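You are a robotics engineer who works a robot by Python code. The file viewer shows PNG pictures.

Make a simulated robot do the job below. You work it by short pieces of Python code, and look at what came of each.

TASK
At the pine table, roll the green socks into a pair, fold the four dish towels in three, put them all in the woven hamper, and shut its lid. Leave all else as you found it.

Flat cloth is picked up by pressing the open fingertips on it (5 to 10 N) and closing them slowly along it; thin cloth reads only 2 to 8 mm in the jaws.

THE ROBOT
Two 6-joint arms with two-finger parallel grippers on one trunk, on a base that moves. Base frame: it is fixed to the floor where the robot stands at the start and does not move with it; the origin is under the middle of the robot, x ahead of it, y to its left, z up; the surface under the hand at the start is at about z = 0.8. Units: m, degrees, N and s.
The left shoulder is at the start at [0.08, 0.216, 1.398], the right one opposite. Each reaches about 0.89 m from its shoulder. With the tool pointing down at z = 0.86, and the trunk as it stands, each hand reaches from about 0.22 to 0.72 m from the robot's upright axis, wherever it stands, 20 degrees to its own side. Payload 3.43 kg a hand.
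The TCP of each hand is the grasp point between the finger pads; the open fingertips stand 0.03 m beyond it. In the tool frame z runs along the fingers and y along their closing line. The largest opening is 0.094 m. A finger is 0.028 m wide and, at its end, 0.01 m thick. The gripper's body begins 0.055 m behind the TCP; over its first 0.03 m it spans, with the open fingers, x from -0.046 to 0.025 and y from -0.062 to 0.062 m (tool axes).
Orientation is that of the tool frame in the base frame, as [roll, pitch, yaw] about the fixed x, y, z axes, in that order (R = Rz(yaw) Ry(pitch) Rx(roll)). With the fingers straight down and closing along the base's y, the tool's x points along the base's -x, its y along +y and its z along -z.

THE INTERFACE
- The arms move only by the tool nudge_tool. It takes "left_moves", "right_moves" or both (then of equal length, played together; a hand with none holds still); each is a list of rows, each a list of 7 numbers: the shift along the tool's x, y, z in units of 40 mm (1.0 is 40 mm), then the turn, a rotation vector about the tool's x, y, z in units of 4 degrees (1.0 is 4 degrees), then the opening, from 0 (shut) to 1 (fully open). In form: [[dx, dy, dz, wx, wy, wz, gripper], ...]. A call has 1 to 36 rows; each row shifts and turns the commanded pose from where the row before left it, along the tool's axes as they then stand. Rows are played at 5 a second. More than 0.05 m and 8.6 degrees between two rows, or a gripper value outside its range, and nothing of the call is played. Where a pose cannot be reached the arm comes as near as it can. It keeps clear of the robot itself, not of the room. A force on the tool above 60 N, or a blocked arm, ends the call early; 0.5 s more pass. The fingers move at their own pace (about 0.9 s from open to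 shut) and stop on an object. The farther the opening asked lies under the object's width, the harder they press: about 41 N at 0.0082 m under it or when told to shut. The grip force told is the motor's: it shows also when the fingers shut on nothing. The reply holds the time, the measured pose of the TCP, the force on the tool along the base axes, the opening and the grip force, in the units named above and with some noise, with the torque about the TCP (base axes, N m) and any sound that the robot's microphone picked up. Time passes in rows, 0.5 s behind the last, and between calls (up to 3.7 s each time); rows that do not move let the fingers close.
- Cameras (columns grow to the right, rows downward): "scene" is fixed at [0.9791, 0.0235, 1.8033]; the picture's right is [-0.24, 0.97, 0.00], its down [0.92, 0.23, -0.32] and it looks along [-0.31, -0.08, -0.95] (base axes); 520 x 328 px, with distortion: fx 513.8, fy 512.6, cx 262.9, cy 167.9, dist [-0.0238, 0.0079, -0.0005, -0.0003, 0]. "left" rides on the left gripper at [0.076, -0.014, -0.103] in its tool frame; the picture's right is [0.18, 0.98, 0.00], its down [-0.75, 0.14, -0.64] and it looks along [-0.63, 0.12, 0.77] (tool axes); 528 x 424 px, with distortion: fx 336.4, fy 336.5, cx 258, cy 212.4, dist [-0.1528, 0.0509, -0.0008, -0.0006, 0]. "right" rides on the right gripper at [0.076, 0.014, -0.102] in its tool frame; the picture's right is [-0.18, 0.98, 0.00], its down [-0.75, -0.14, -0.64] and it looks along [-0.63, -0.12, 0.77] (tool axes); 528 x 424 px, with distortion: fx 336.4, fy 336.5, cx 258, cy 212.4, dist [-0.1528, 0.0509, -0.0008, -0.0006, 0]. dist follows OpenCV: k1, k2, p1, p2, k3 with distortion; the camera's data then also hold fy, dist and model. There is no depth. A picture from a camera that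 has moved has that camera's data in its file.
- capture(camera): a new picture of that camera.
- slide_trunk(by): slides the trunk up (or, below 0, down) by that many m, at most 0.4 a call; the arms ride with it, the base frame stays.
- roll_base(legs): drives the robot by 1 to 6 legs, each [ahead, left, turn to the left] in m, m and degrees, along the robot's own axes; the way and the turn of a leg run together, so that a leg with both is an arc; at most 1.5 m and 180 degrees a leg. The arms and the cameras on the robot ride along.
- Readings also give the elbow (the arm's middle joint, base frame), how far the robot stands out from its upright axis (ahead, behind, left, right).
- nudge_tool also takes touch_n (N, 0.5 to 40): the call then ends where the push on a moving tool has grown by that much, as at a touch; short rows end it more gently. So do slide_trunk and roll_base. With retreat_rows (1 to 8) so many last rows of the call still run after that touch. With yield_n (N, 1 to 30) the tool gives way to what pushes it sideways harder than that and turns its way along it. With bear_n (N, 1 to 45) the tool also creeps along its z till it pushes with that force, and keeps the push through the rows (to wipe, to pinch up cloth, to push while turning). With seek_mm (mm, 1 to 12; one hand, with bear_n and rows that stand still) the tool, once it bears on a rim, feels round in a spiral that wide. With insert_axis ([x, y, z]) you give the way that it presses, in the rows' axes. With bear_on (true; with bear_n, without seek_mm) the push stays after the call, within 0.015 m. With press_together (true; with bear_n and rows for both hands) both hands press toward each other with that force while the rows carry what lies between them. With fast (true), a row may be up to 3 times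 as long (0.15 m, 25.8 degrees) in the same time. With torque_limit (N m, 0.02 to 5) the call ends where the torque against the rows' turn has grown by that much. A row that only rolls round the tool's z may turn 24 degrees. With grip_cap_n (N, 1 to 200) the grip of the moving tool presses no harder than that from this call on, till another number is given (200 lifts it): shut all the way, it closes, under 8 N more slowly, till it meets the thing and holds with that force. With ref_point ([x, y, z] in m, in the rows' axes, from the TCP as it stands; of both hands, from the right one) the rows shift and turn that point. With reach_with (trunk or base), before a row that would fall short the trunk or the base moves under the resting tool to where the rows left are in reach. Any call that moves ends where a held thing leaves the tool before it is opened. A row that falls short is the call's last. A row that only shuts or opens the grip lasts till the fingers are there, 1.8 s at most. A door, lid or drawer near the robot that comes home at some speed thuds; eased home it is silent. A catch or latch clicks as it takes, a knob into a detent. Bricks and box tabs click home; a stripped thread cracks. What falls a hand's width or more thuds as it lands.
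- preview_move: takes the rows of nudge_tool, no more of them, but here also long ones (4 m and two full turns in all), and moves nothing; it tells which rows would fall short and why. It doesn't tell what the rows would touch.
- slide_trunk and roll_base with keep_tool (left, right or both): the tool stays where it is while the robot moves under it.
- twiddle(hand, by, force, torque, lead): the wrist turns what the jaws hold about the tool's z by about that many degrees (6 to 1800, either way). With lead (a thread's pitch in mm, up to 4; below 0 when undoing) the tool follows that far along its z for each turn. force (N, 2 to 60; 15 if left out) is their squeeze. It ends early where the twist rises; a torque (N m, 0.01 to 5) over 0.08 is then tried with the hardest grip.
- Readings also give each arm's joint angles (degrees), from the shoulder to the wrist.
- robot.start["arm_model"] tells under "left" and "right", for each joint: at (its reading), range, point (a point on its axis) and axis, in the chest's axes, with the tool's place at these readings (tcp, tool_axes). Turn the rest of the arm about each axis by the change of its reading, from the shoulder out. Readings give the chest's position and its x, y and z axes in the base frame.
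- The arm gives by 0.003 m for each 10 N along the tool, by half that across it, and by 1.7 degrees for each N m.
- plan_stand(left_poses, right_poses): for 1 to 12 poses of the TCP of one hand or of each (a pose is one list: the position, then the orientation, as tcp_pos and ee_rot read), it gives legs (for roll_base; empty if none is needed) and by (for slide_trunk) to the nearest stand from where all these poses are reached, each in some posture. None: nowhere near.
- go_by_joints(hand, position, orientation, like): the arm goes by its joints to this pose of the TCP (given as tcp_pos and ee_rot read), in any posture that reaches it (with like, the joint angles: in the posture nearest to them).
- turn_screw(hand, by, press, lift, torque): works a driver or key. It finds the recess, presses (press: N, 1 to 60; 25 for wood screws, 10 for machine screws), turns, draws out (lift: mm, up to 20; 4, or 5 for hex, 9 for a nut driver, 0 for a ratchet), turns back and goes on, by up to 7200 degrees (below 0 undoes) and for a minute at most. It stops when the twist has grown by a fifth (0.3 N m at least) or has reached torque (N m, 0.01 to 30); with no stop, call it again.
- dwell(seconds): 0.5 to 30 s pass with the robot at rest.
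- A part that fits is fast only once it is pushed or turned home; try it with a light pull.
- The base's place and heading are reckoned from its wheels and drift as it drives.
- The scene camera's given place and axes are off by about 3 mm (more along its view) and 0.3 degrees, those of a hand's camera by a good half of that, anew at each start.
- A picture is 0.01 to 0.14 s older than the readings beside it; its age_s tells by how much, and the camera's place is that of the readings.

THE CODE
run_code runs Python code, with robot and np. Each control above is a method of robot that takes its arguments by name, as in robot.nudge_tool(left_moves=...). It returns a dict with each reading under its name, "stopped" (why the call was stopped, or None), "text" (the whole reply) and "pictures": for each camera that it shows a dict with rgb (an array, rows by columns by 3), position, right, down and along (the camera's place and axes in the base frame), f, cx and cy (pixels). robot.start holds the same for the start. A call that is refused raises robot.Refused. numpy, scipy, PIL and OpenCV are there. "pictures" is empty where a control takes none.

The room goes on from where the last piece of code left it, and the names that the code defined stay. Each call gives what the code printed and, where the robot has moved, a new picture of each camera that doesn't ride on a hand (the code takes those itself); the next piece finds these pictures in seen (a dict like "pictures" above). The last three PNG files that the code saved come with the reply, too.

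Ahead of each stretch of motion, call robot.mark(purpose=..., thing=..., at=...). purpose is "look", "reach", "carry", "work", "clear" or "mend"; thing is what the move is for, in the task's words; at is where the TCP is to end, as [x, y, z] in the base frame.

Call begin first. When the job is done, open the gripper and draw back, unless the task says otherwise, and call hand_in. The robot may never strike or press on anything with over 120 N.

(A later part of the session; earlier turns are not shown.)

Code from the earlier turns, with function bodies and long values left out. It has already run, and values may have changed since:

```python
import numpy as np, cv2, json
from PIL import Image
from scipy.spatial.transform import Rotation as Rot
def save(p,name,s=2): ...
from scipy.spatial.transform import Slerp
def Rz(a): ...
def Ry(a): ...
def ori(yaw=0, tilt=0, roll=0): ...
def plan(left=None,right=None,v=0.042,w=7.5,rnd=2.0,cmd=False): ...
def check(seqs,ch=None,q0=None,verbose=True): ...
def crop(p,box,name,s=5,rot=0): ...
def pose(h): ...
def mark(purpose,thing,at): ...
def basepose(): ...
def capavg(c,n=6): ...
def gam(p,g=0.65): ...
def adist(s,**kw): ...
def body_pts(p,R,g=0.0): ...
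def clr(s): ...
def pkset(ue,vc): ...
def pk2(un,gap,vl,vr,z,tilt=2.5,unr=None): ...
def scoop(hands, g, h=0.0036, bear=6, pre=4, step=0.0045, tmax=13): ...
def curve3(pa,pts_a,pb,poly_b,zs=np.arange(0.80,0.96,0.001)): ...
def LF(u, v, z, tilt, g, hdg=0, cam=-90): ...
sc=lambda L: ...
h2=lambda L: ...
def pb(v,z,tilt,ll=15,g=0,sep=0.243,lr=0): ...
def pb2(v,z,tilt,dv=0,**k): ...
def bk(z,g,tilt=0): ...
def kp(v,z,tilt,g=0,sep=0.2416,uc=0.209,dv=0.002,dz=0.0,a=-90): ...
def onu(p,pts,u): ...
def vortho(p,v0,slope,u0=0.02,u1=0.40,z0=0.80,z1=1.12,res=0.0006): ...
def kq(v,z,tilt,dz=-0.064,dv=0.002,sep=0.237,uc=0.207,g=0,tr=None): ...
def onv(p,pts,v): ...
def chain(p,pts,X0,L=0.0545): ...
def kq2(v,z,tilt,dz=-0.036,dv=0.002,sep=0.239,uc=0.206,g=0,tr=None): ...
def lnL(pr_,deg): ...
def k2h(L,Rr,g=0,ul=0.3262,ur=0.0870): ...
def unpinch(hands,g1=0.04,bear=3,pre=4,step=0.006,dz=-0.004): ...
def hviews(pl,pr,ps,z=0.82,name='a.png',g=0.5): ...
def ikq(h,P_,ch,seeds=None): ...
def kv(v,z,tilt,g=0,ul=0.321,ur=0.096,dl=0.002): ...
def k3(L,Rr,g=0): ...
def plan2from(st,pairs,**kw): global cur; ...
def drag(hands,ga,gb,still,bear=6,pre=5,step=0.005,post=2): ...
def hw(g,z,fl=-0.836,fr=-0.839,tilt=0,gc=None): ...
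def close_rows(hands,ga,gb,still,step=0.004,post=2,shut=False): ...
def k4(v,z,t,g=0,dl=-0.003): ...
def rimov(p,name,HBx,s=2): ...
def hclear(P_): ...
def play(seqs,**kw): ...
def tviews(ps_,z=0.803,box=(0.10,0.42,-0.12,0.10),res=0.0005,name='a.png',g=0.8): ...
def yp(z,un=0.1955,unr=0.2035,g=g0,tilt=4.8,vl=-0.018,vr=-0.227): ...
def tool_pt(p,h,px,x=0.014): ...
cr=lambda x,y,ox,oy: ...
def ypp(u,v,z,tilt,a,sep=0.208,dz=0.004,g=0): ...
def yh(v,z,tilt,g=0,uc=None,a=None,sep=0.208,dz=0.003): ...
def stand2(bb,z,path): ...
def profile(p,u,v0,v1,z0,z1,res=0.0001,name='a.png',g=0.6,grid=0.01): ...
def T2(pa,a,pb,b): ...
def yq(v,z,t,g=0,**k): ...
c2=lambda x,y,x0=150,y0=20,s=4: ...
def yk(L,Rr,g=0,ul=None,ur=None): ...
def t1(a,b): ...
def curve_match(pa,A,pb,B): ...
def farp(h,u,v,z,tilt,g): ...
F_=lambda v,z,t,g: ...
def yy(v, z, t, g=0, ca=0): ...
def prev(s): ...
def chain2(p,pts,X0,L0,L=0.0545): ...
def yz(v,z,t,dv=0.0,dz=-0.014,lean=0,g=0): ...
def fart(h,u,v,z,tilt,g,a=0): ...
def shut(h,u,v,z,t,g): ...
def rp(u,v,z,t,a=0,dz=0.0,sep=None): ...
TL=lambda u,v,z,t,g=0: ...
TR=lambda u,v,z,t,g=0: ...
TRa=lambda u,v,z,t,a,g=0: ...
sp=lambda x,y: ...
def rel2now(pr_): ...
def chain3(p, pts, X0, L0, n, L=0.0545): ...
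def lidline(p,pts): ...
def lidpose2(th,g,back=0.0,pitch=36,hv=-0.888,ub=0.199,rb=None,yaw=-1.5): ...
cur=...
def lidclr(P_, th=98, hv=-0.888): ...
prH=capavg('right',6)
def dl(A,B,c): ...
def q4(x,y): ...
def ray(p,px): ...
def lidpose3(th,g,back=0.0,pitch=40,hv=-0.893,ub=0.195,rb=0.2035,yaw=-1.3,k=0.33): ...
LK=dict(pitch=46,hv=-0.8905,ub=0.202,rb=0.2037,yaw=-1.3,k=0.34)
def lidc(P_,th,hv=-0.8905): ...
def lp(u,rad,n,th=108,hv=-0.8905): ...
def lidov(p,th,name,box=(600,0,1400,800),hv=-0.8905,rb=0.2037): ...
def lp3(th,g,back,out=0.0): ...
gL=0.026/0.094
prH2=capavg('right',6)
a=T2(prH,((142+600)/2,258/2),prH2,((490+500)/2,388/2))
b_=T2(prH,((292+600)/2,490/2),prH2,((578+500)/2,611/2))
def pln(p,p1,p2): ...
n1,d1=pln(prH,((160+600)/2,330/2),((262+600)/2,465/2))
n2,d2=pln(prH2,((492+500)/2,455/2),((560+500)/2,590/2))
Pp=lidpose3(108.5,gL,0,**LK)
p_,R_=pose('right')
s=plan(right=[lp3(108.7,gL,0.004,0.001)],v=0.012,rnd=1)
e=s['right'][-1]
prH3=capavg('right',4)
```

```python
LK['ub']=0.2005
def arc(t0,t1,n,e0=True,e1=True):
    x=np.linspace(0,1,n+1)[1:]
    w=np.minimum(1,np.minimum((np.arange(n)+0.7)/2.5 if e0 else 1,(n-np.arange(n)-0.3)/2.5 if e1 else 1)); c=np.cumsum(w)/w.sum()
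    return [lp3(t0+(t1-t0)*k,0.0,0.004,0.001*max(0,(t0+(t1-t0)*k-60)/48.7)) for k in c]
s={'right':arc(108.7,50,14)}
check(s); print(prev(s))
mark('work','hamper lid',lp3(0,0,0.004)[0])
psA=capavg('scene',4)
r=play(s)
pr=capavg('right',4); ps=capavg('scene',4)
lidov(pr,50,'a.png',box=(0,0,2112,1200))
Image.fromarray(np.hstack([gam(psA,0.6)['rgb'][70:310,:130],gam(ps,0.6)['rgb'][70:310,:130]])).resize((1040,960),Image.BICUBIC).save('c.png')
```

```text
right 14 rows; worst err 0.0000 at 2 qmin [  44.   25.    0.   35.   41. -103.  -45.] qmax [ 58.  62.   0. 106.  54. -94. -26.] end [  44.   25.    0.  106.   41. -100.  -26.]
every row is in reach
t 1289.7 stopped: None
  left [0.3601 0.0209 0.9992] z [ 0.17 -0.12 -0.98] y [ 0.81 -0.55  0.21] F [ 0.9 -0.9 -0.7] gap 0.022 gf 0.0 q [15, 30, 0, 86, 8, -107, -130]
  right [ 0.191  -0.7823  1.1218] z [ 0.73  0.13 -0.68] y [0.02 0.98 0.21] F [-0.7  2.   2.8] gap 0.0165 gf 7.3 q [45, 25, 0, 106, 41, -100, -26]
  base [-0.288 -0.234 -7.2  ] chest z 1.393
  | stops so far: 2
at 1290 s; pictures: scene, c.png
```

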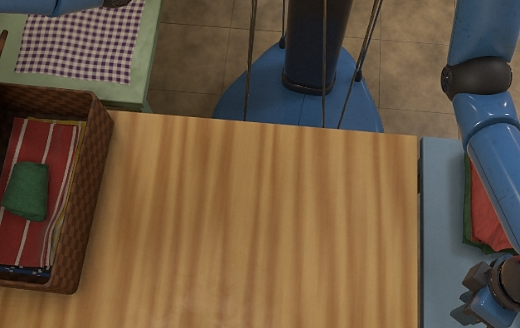

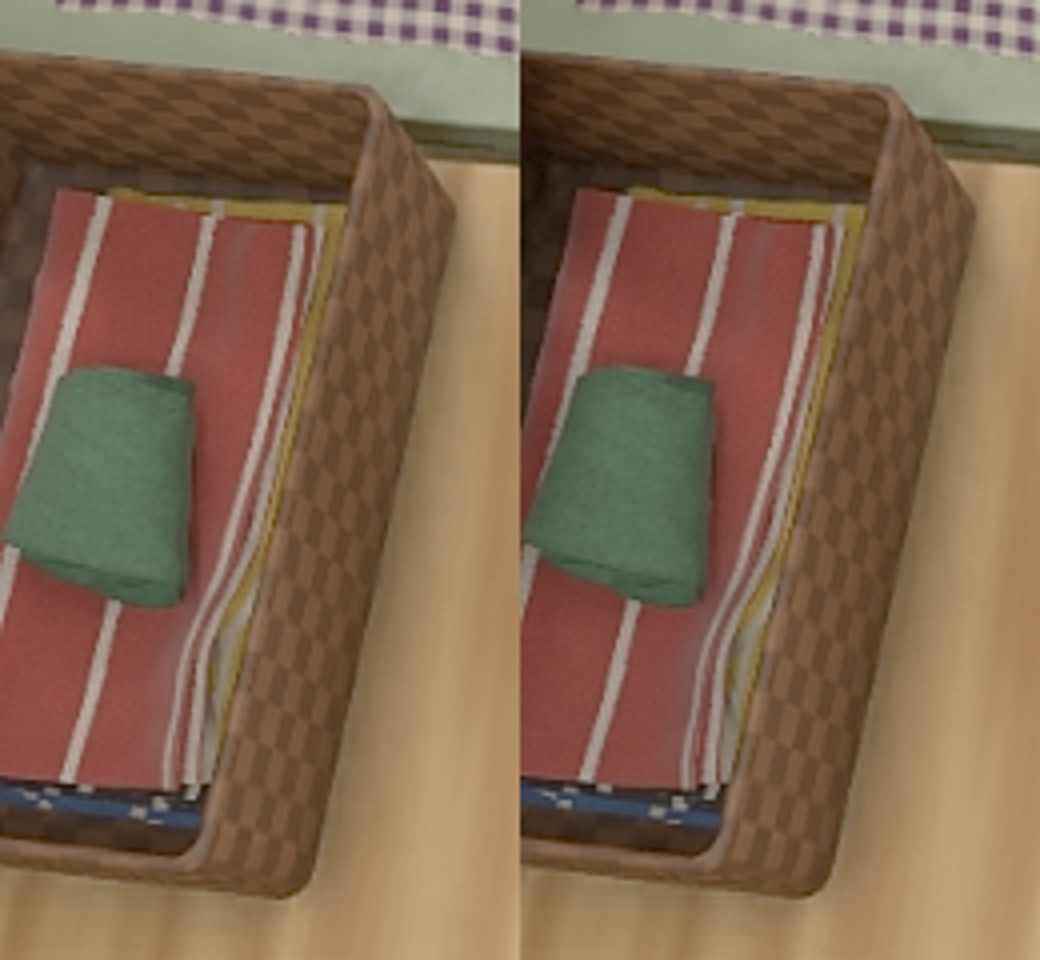

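```python
lidov(pr,50,'a.png',box=(500,0,1500,1000)); save(gam(pr,0.7),'r.png')
print(prH3['position'],pr['position'])
```

```text
[ 0.0615 -0.9788  1.1513] [ 0.0646 -0.7688  1.14  ]
at 1290 s; pictures: a.png, r.png
```

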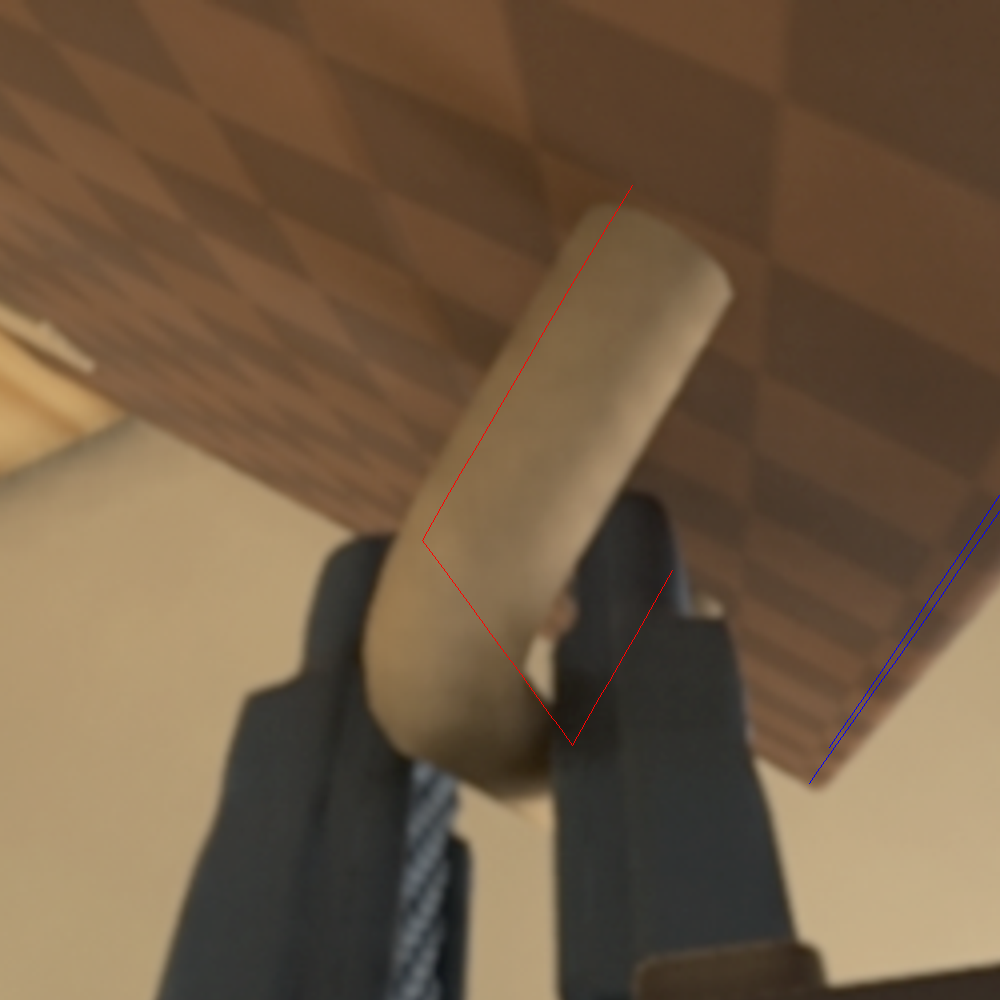

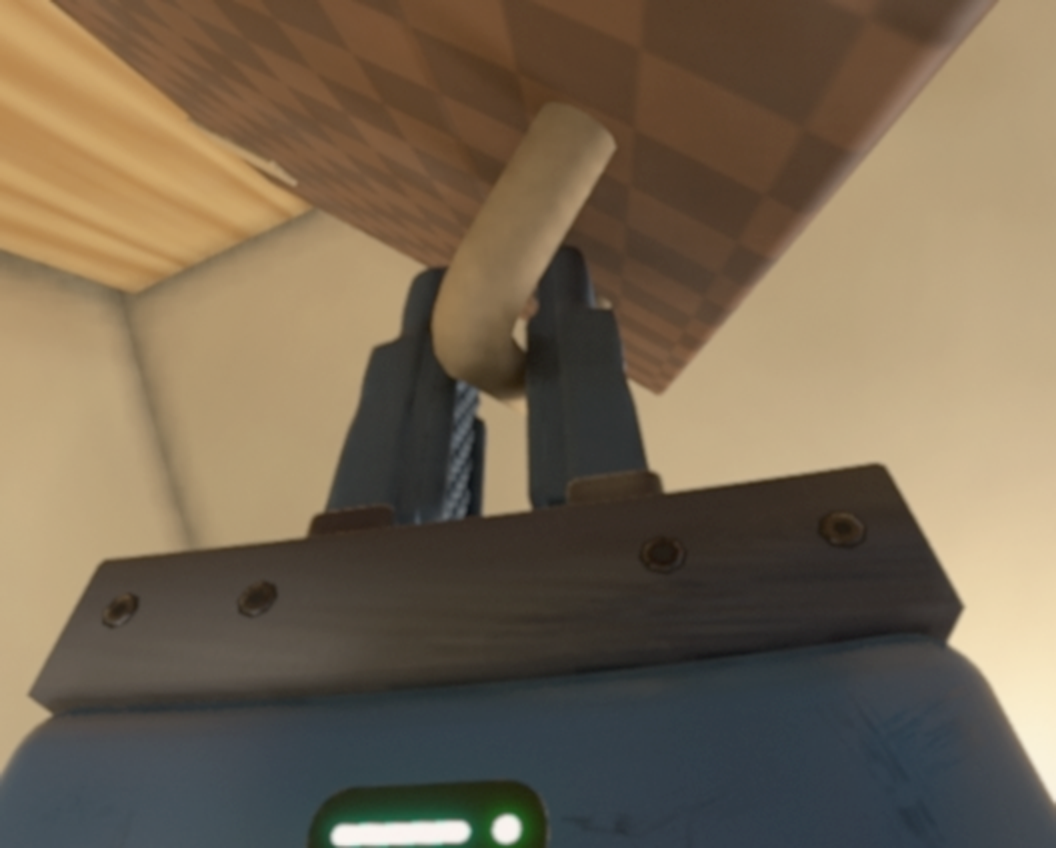

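```python
ths=[48,44.5,40,35.5,31,26.5,22,18,14.3,11,8.2,5.9,4,2.5,1.3,0.4,-0.2,-0.5]
seq=[]
for i,th in enumerate(ths):
    w=min(1,(i+1)/4); K=dict(LK); K['hv']=-0.8905+0.0022*w; K['rb']=0.2037+0.0012*w
    seq.append(lidpose3(th,0.0,0.004,**K))
s={'right':seq+[seq[-1]]*2}
check(s); print(prev(s))
r=play(s)
pr=capavg('right',4); ps=capavg('scene',4)
save(gam(pr,0.7),'r.png')
Image.fromarray(np.hstack([gam(psA,0.6)['rgb'][70:310,:130],gam(ps,0.6)['rgb'][70:310,:130]])).resize((1040,960),Image.BICUBIC).save('c.png')
```

```text
right 20 rows; worst err 0.0000 at 15 qmin [  31.    2.    0.  107.   27. -100.  -36.] qmax [ 44.  24.   0. 115.  40. -74. -26.] end [ 31.   2.   0. 109.  27. -74. -36.]
every row is in reach
t 1293.8 stopped: None
  left [0.3603 0.021  0.9991] z [ 0.17 -0.12 -0.98] y [ 0.81 -0.55  0.21] F [ 0.4 -1.4 -0.4] gap 0.022 gf 0.0 q [15, 30, 0, 86, 8, -107, -130]
  right [ 0.1937 -0.6846  0.972 ] z [ 0.72 -0.02 -0.7 ] y [0.03 1.   0.  ] F [0.1 3.  2. ] gap 0.0165 gf 6.9 q [31, 2, 0, 109, 27, -74, -36]
  base [-0.288 -0.234 -7.2  ] chest z 1.393
  | stops so far: 2
at 1294 s; pictures: scene, r.png, c.png
```

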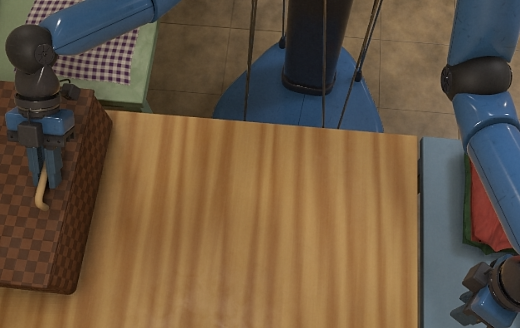

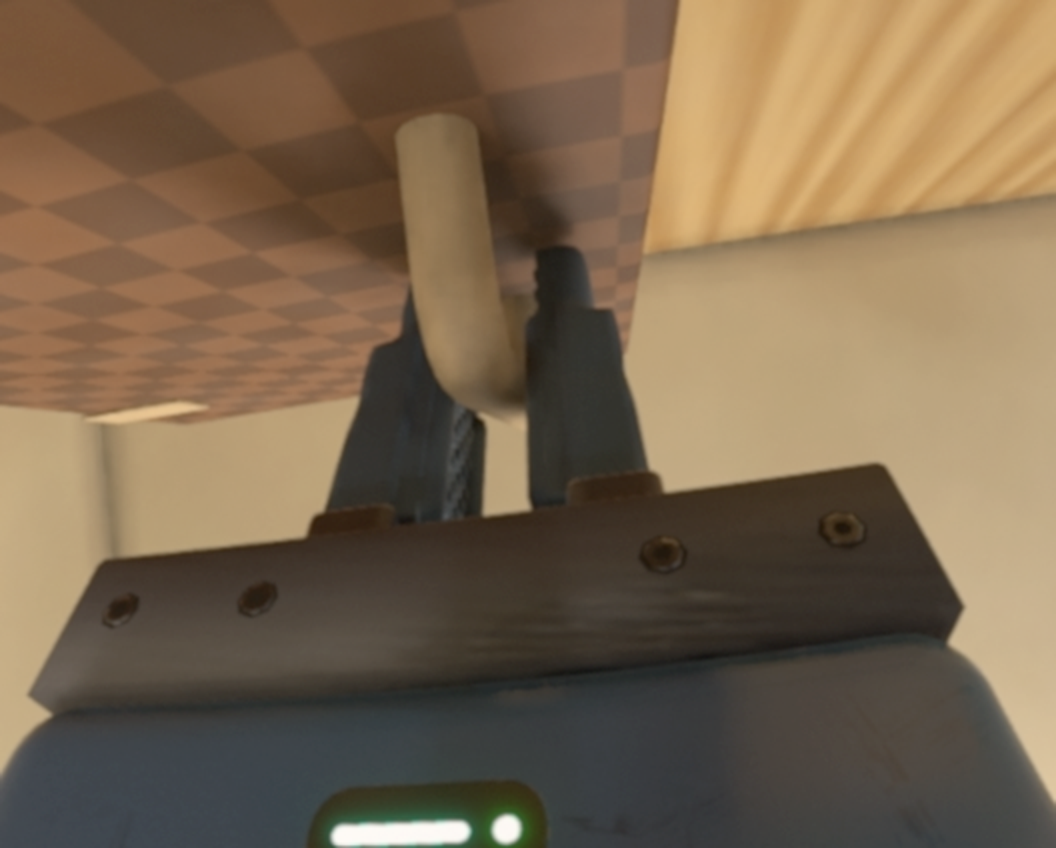

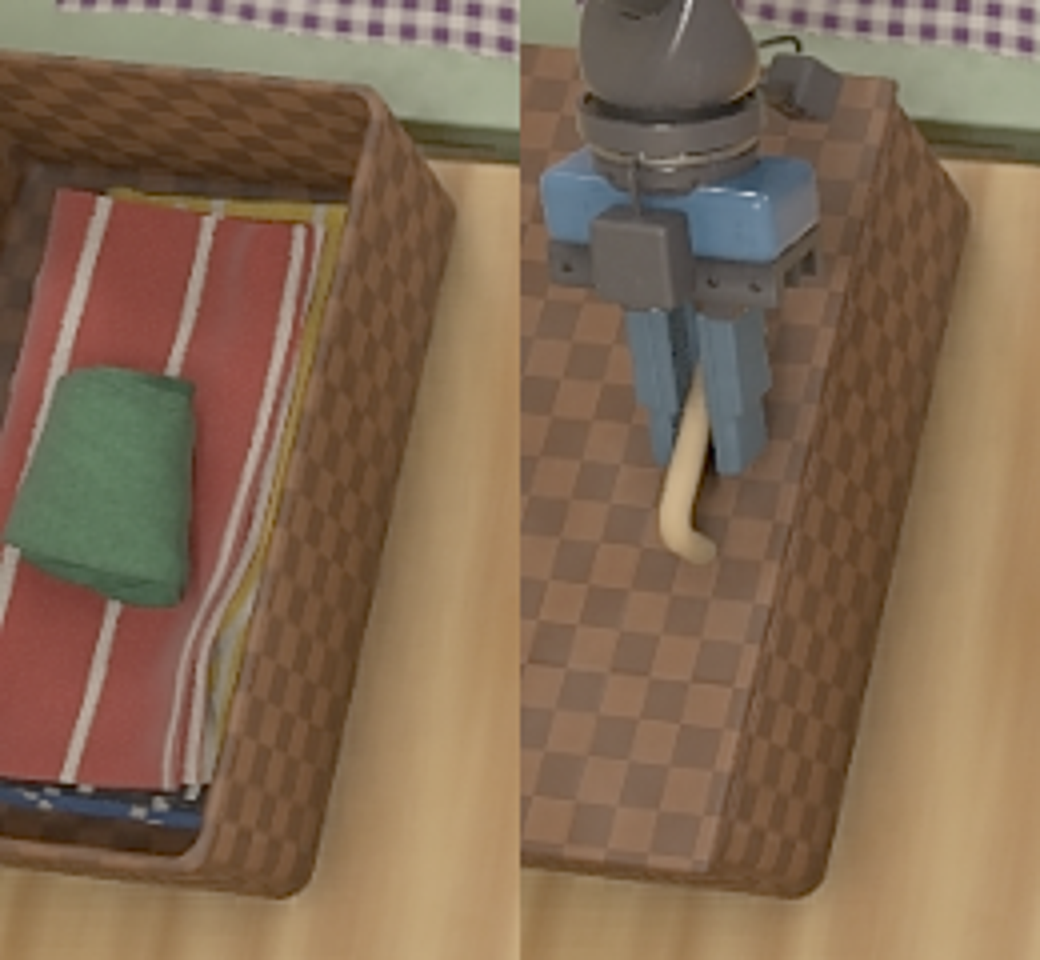

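```python
p_,R_,_=cur('right'); g1=0.036/0.094
pL,RL,gl=cur('left')
st=((pL,RL,gl),(p_,R_,g1))
b=basepose(); o=np.array([b[0],b[1],0])
eL=(pL+np.array([-0.13,-0.02,0.04]),Rz(22)@Ry(-14)@Rz(-22)@RL,1.0)
mL=(pL+0.25*(eL[0]-pL),Slerp([0,1],Rot.from_matrix([RL,eL[1]]))(0.25).as_matrix(),0.45)
eR=(np.array([0.12,-0.60,1.10]),ori(-1.3,40),1.0)
s1=plan2from(st,[(mL,(p_-0.04*R_[:,2]+np.array([0,0,0.02]),R_,0.5)),(eL,eR)],v=0.025,rnd=1.5)
s={'left':[(pL,RL,gl)]*3+s1['left'],'right':[(p_,R_,g1)]*3+s1['right']}
check(s); print(prev(s),adist(s))
```

```text
left 12 rows; worst err 0.0000 at 3 qmin [  13.    7.    0.   86.    4. -111. -129.] qmax [  15.   30.    0.  126.    8. -107. -129.] end [  13.    7.    0.  126.    4. -111. -129.]
right 12 rows; worst err 0.0000 at 11 qmin [  25.   -0.    0.  109.   20. -105.  -36.] qmax [ 34.   2.   0. 141.  27. -74. -19.] end [  25.    0.    0.  141.   20. -105.  -19.]
every row is in reach [0.431, 0.431, 0.431, 0.431, 0.431, 0.431, 0.431, 0.431, 0.431, 0.431, 0.431, 0.431]
at 1294 s; pictures: scene
```

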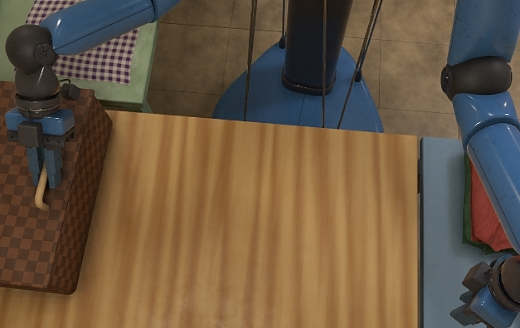

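```python
eR=(np.array([0.145,-0.60,1.09]),ori(-1.3,38),1.0)
s1=plan2from(st,[(mL,(p_-0.04*R_[:,2]+np.array([0,0,0.02]),R_,0.5)),(eL,eR)],v=0.025,rnd=1.5)
s={'left':[(pL,RL,gl)]*4+s1['left'],'right':[(p_,R_,g1)]*4+s1['right']}
mark('clear','hamper lid',eR[0])
r=play(s,grip_cap_n=200)
pr=capavg('right',4); pl=capavg('left',4); ps=capavg('scene',8)
save(gam(pr,0.7),'r.png'); save(gam(pl,0.7),'l.png')
S00=robot.start['pictures']['scene']
Image.fromarray(np.vstack([gam(S00,0.75)['rgb'],gam(ps,0.75)['rgb']])).resize((1040,1312),Image.BICUBIC).save('c.png')
```

```text
t 1298.1 stopped: None
  left [0.2298 0.0004 1.0387] z [ 0.39 -0.03 -0.92] y [ 0.75 -0.57  0.33] F [ 1.2 -1.4 -0.5] gap 0.094 gf 0.0 q [13, 7, 0, 127, 4, -111, -129]
  right [ 0.1447 -0.601   1.0878] z [ 0.62 -0.02 -0.78] y [ 0.02  1.   -0.01] F [ 0.1 -0.5 -1.5] gap 0.0914 gf 0.1 q [22, 3, 0, 137, 17, -103, -18]
  base [-0.288 -0.234 -7.2  ] chest z 1.393
  | stops so far: 2
at 1298 s; pictures: scene, r.png, l.png, c.png
```

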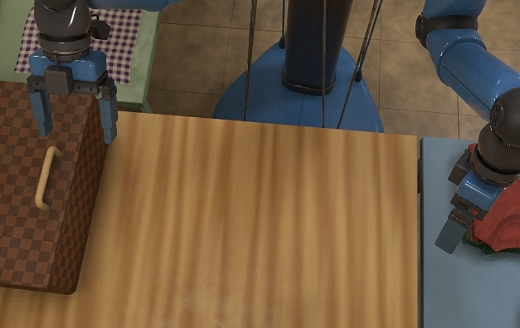

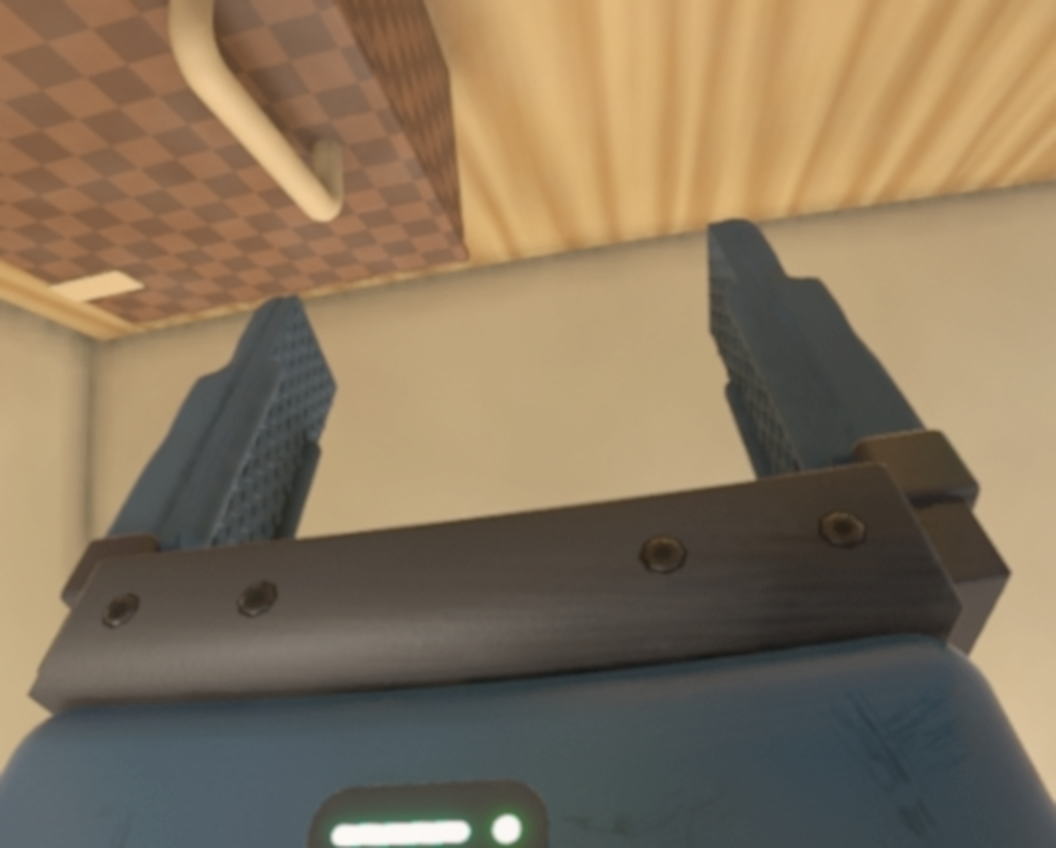

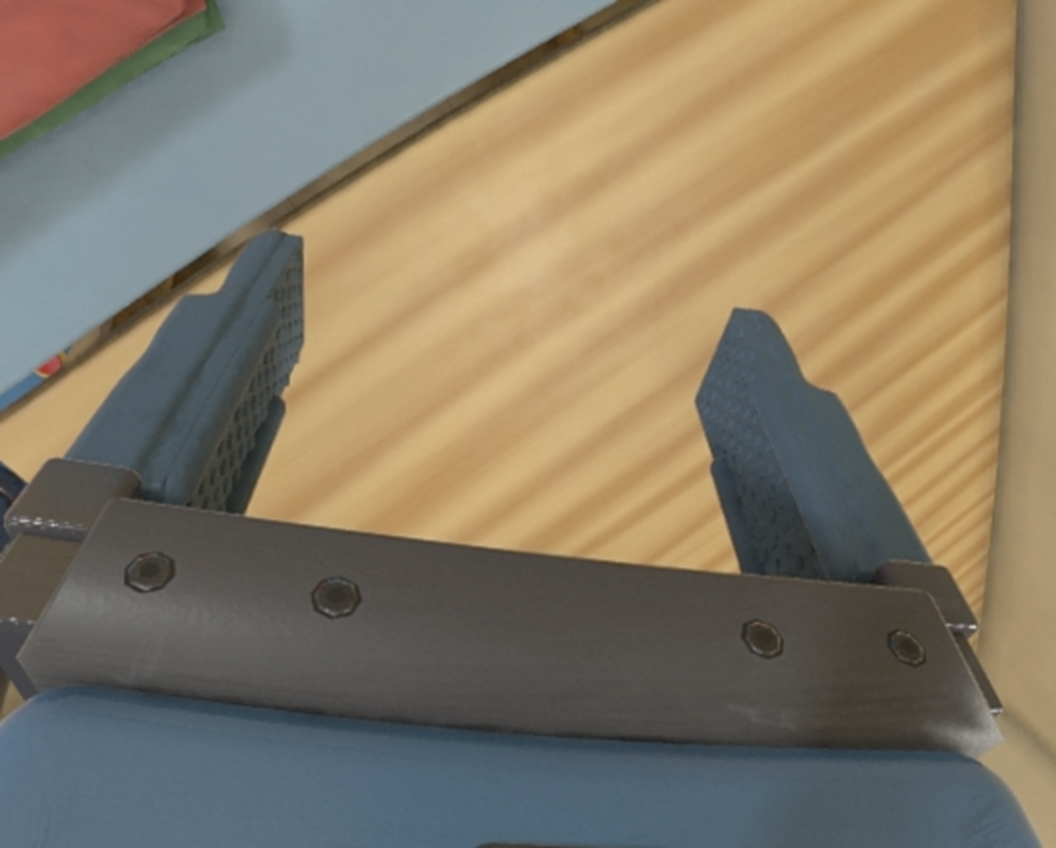

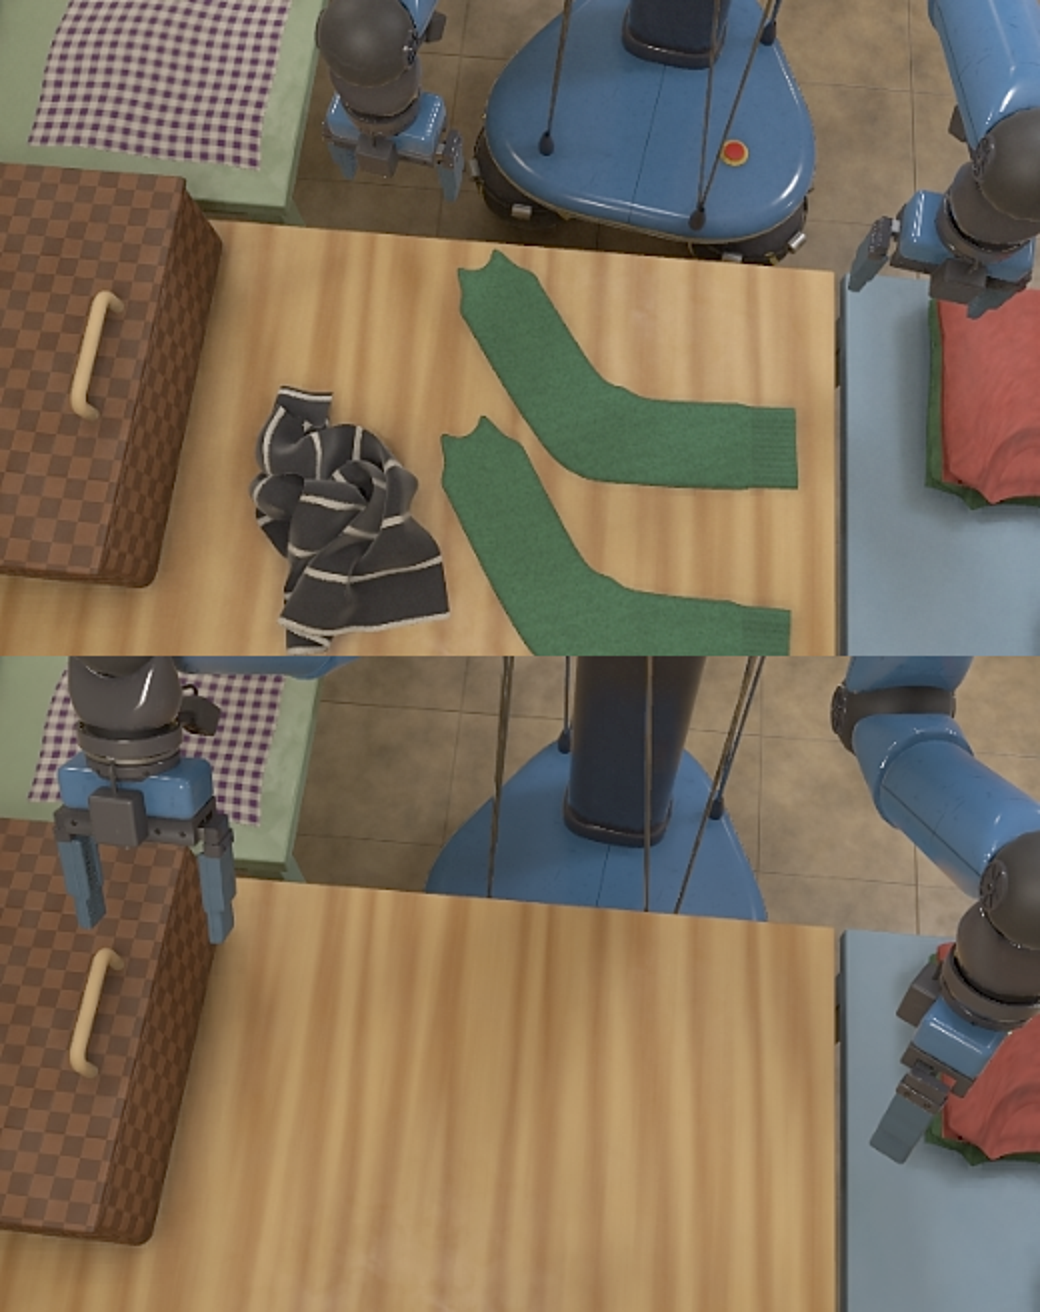

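```python
ps=capavg('scene',8)
Image.fromarray(np.hstack([gam(S00,0.5)['rgb'][135:305,:115],gam(ps,0.5)['rgb'][135:305,:115]])).resize((1380,1020),Image.BICUBIC).save('c.png')
crop(gam(capavg('right',6),0.6),(150,0,260,140),'a.png',s=7)
```

```text
at 1298 s; pictures: c.png, a.png
```

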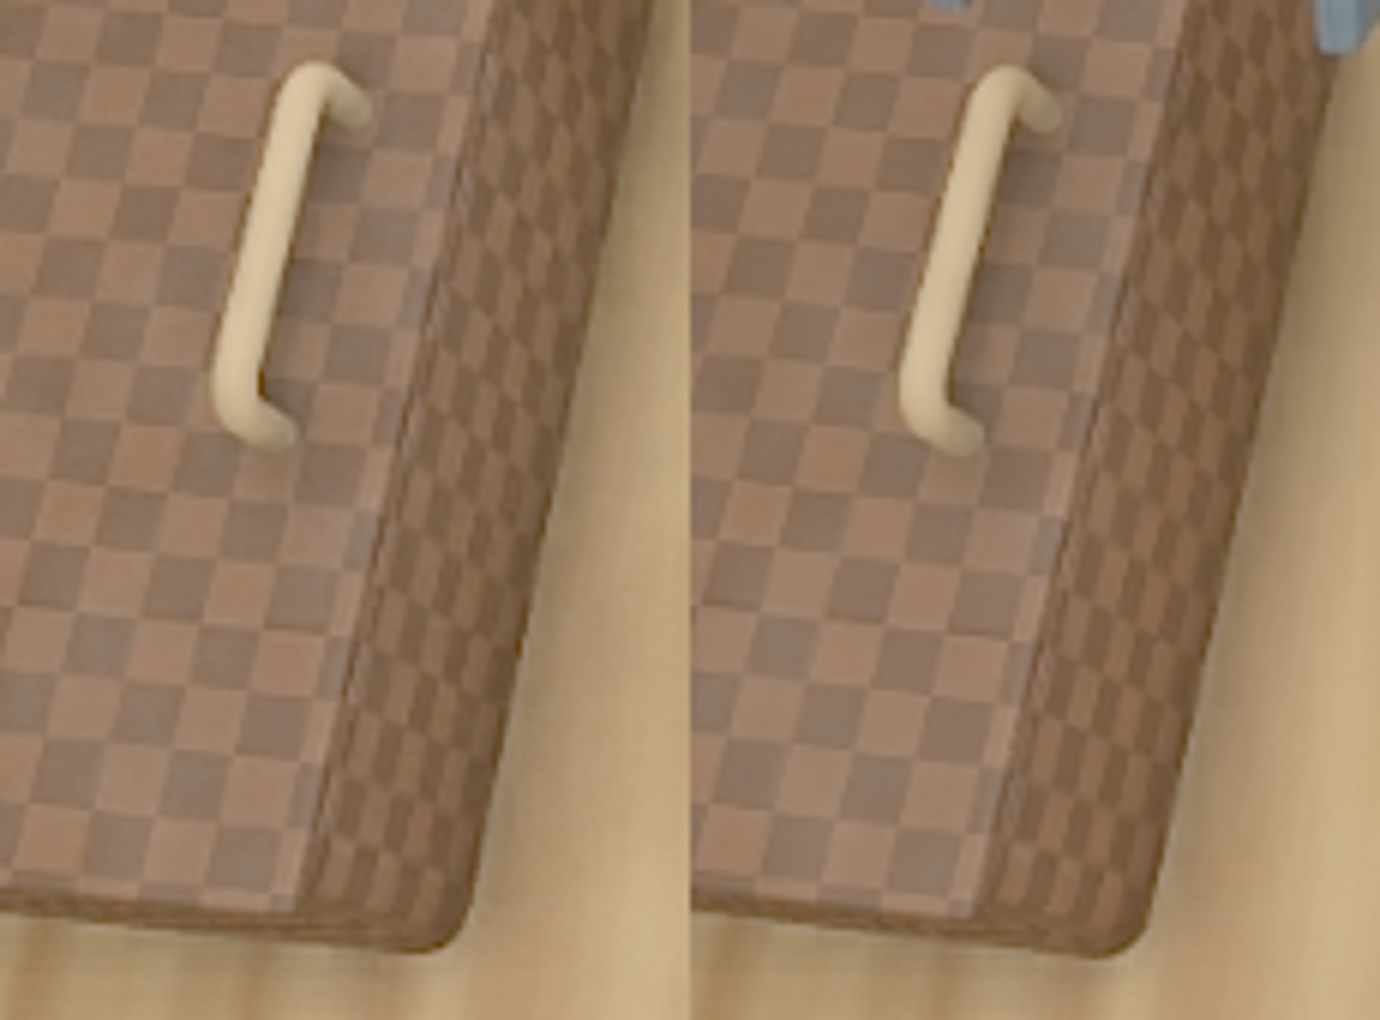

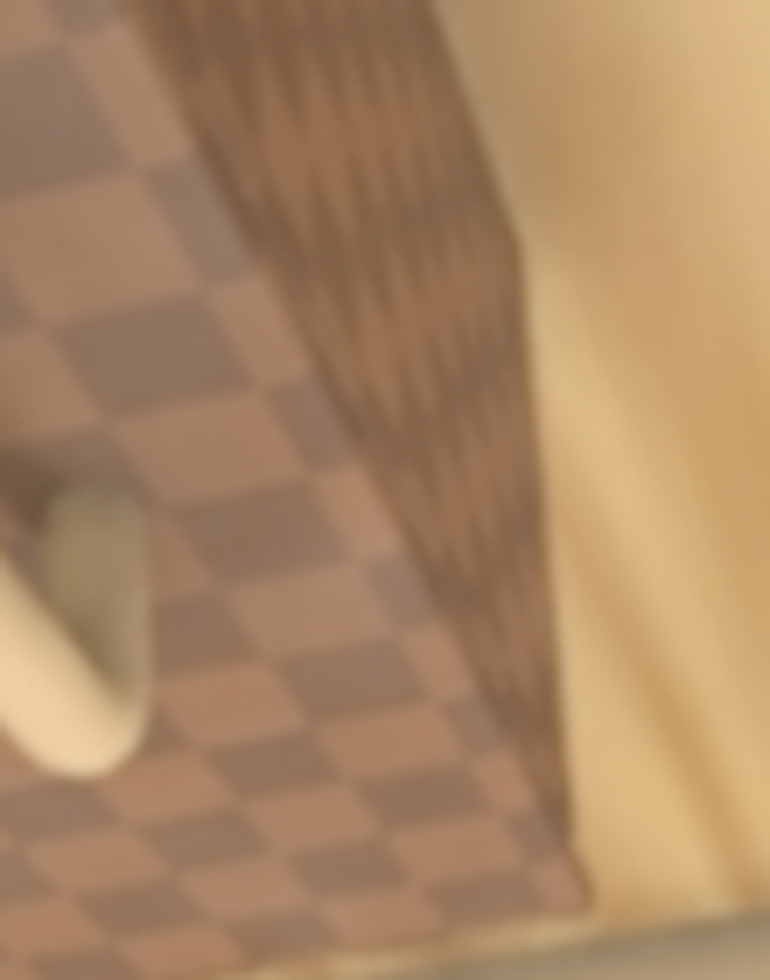

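Request:
hand_in()

```text
Handed in.
```

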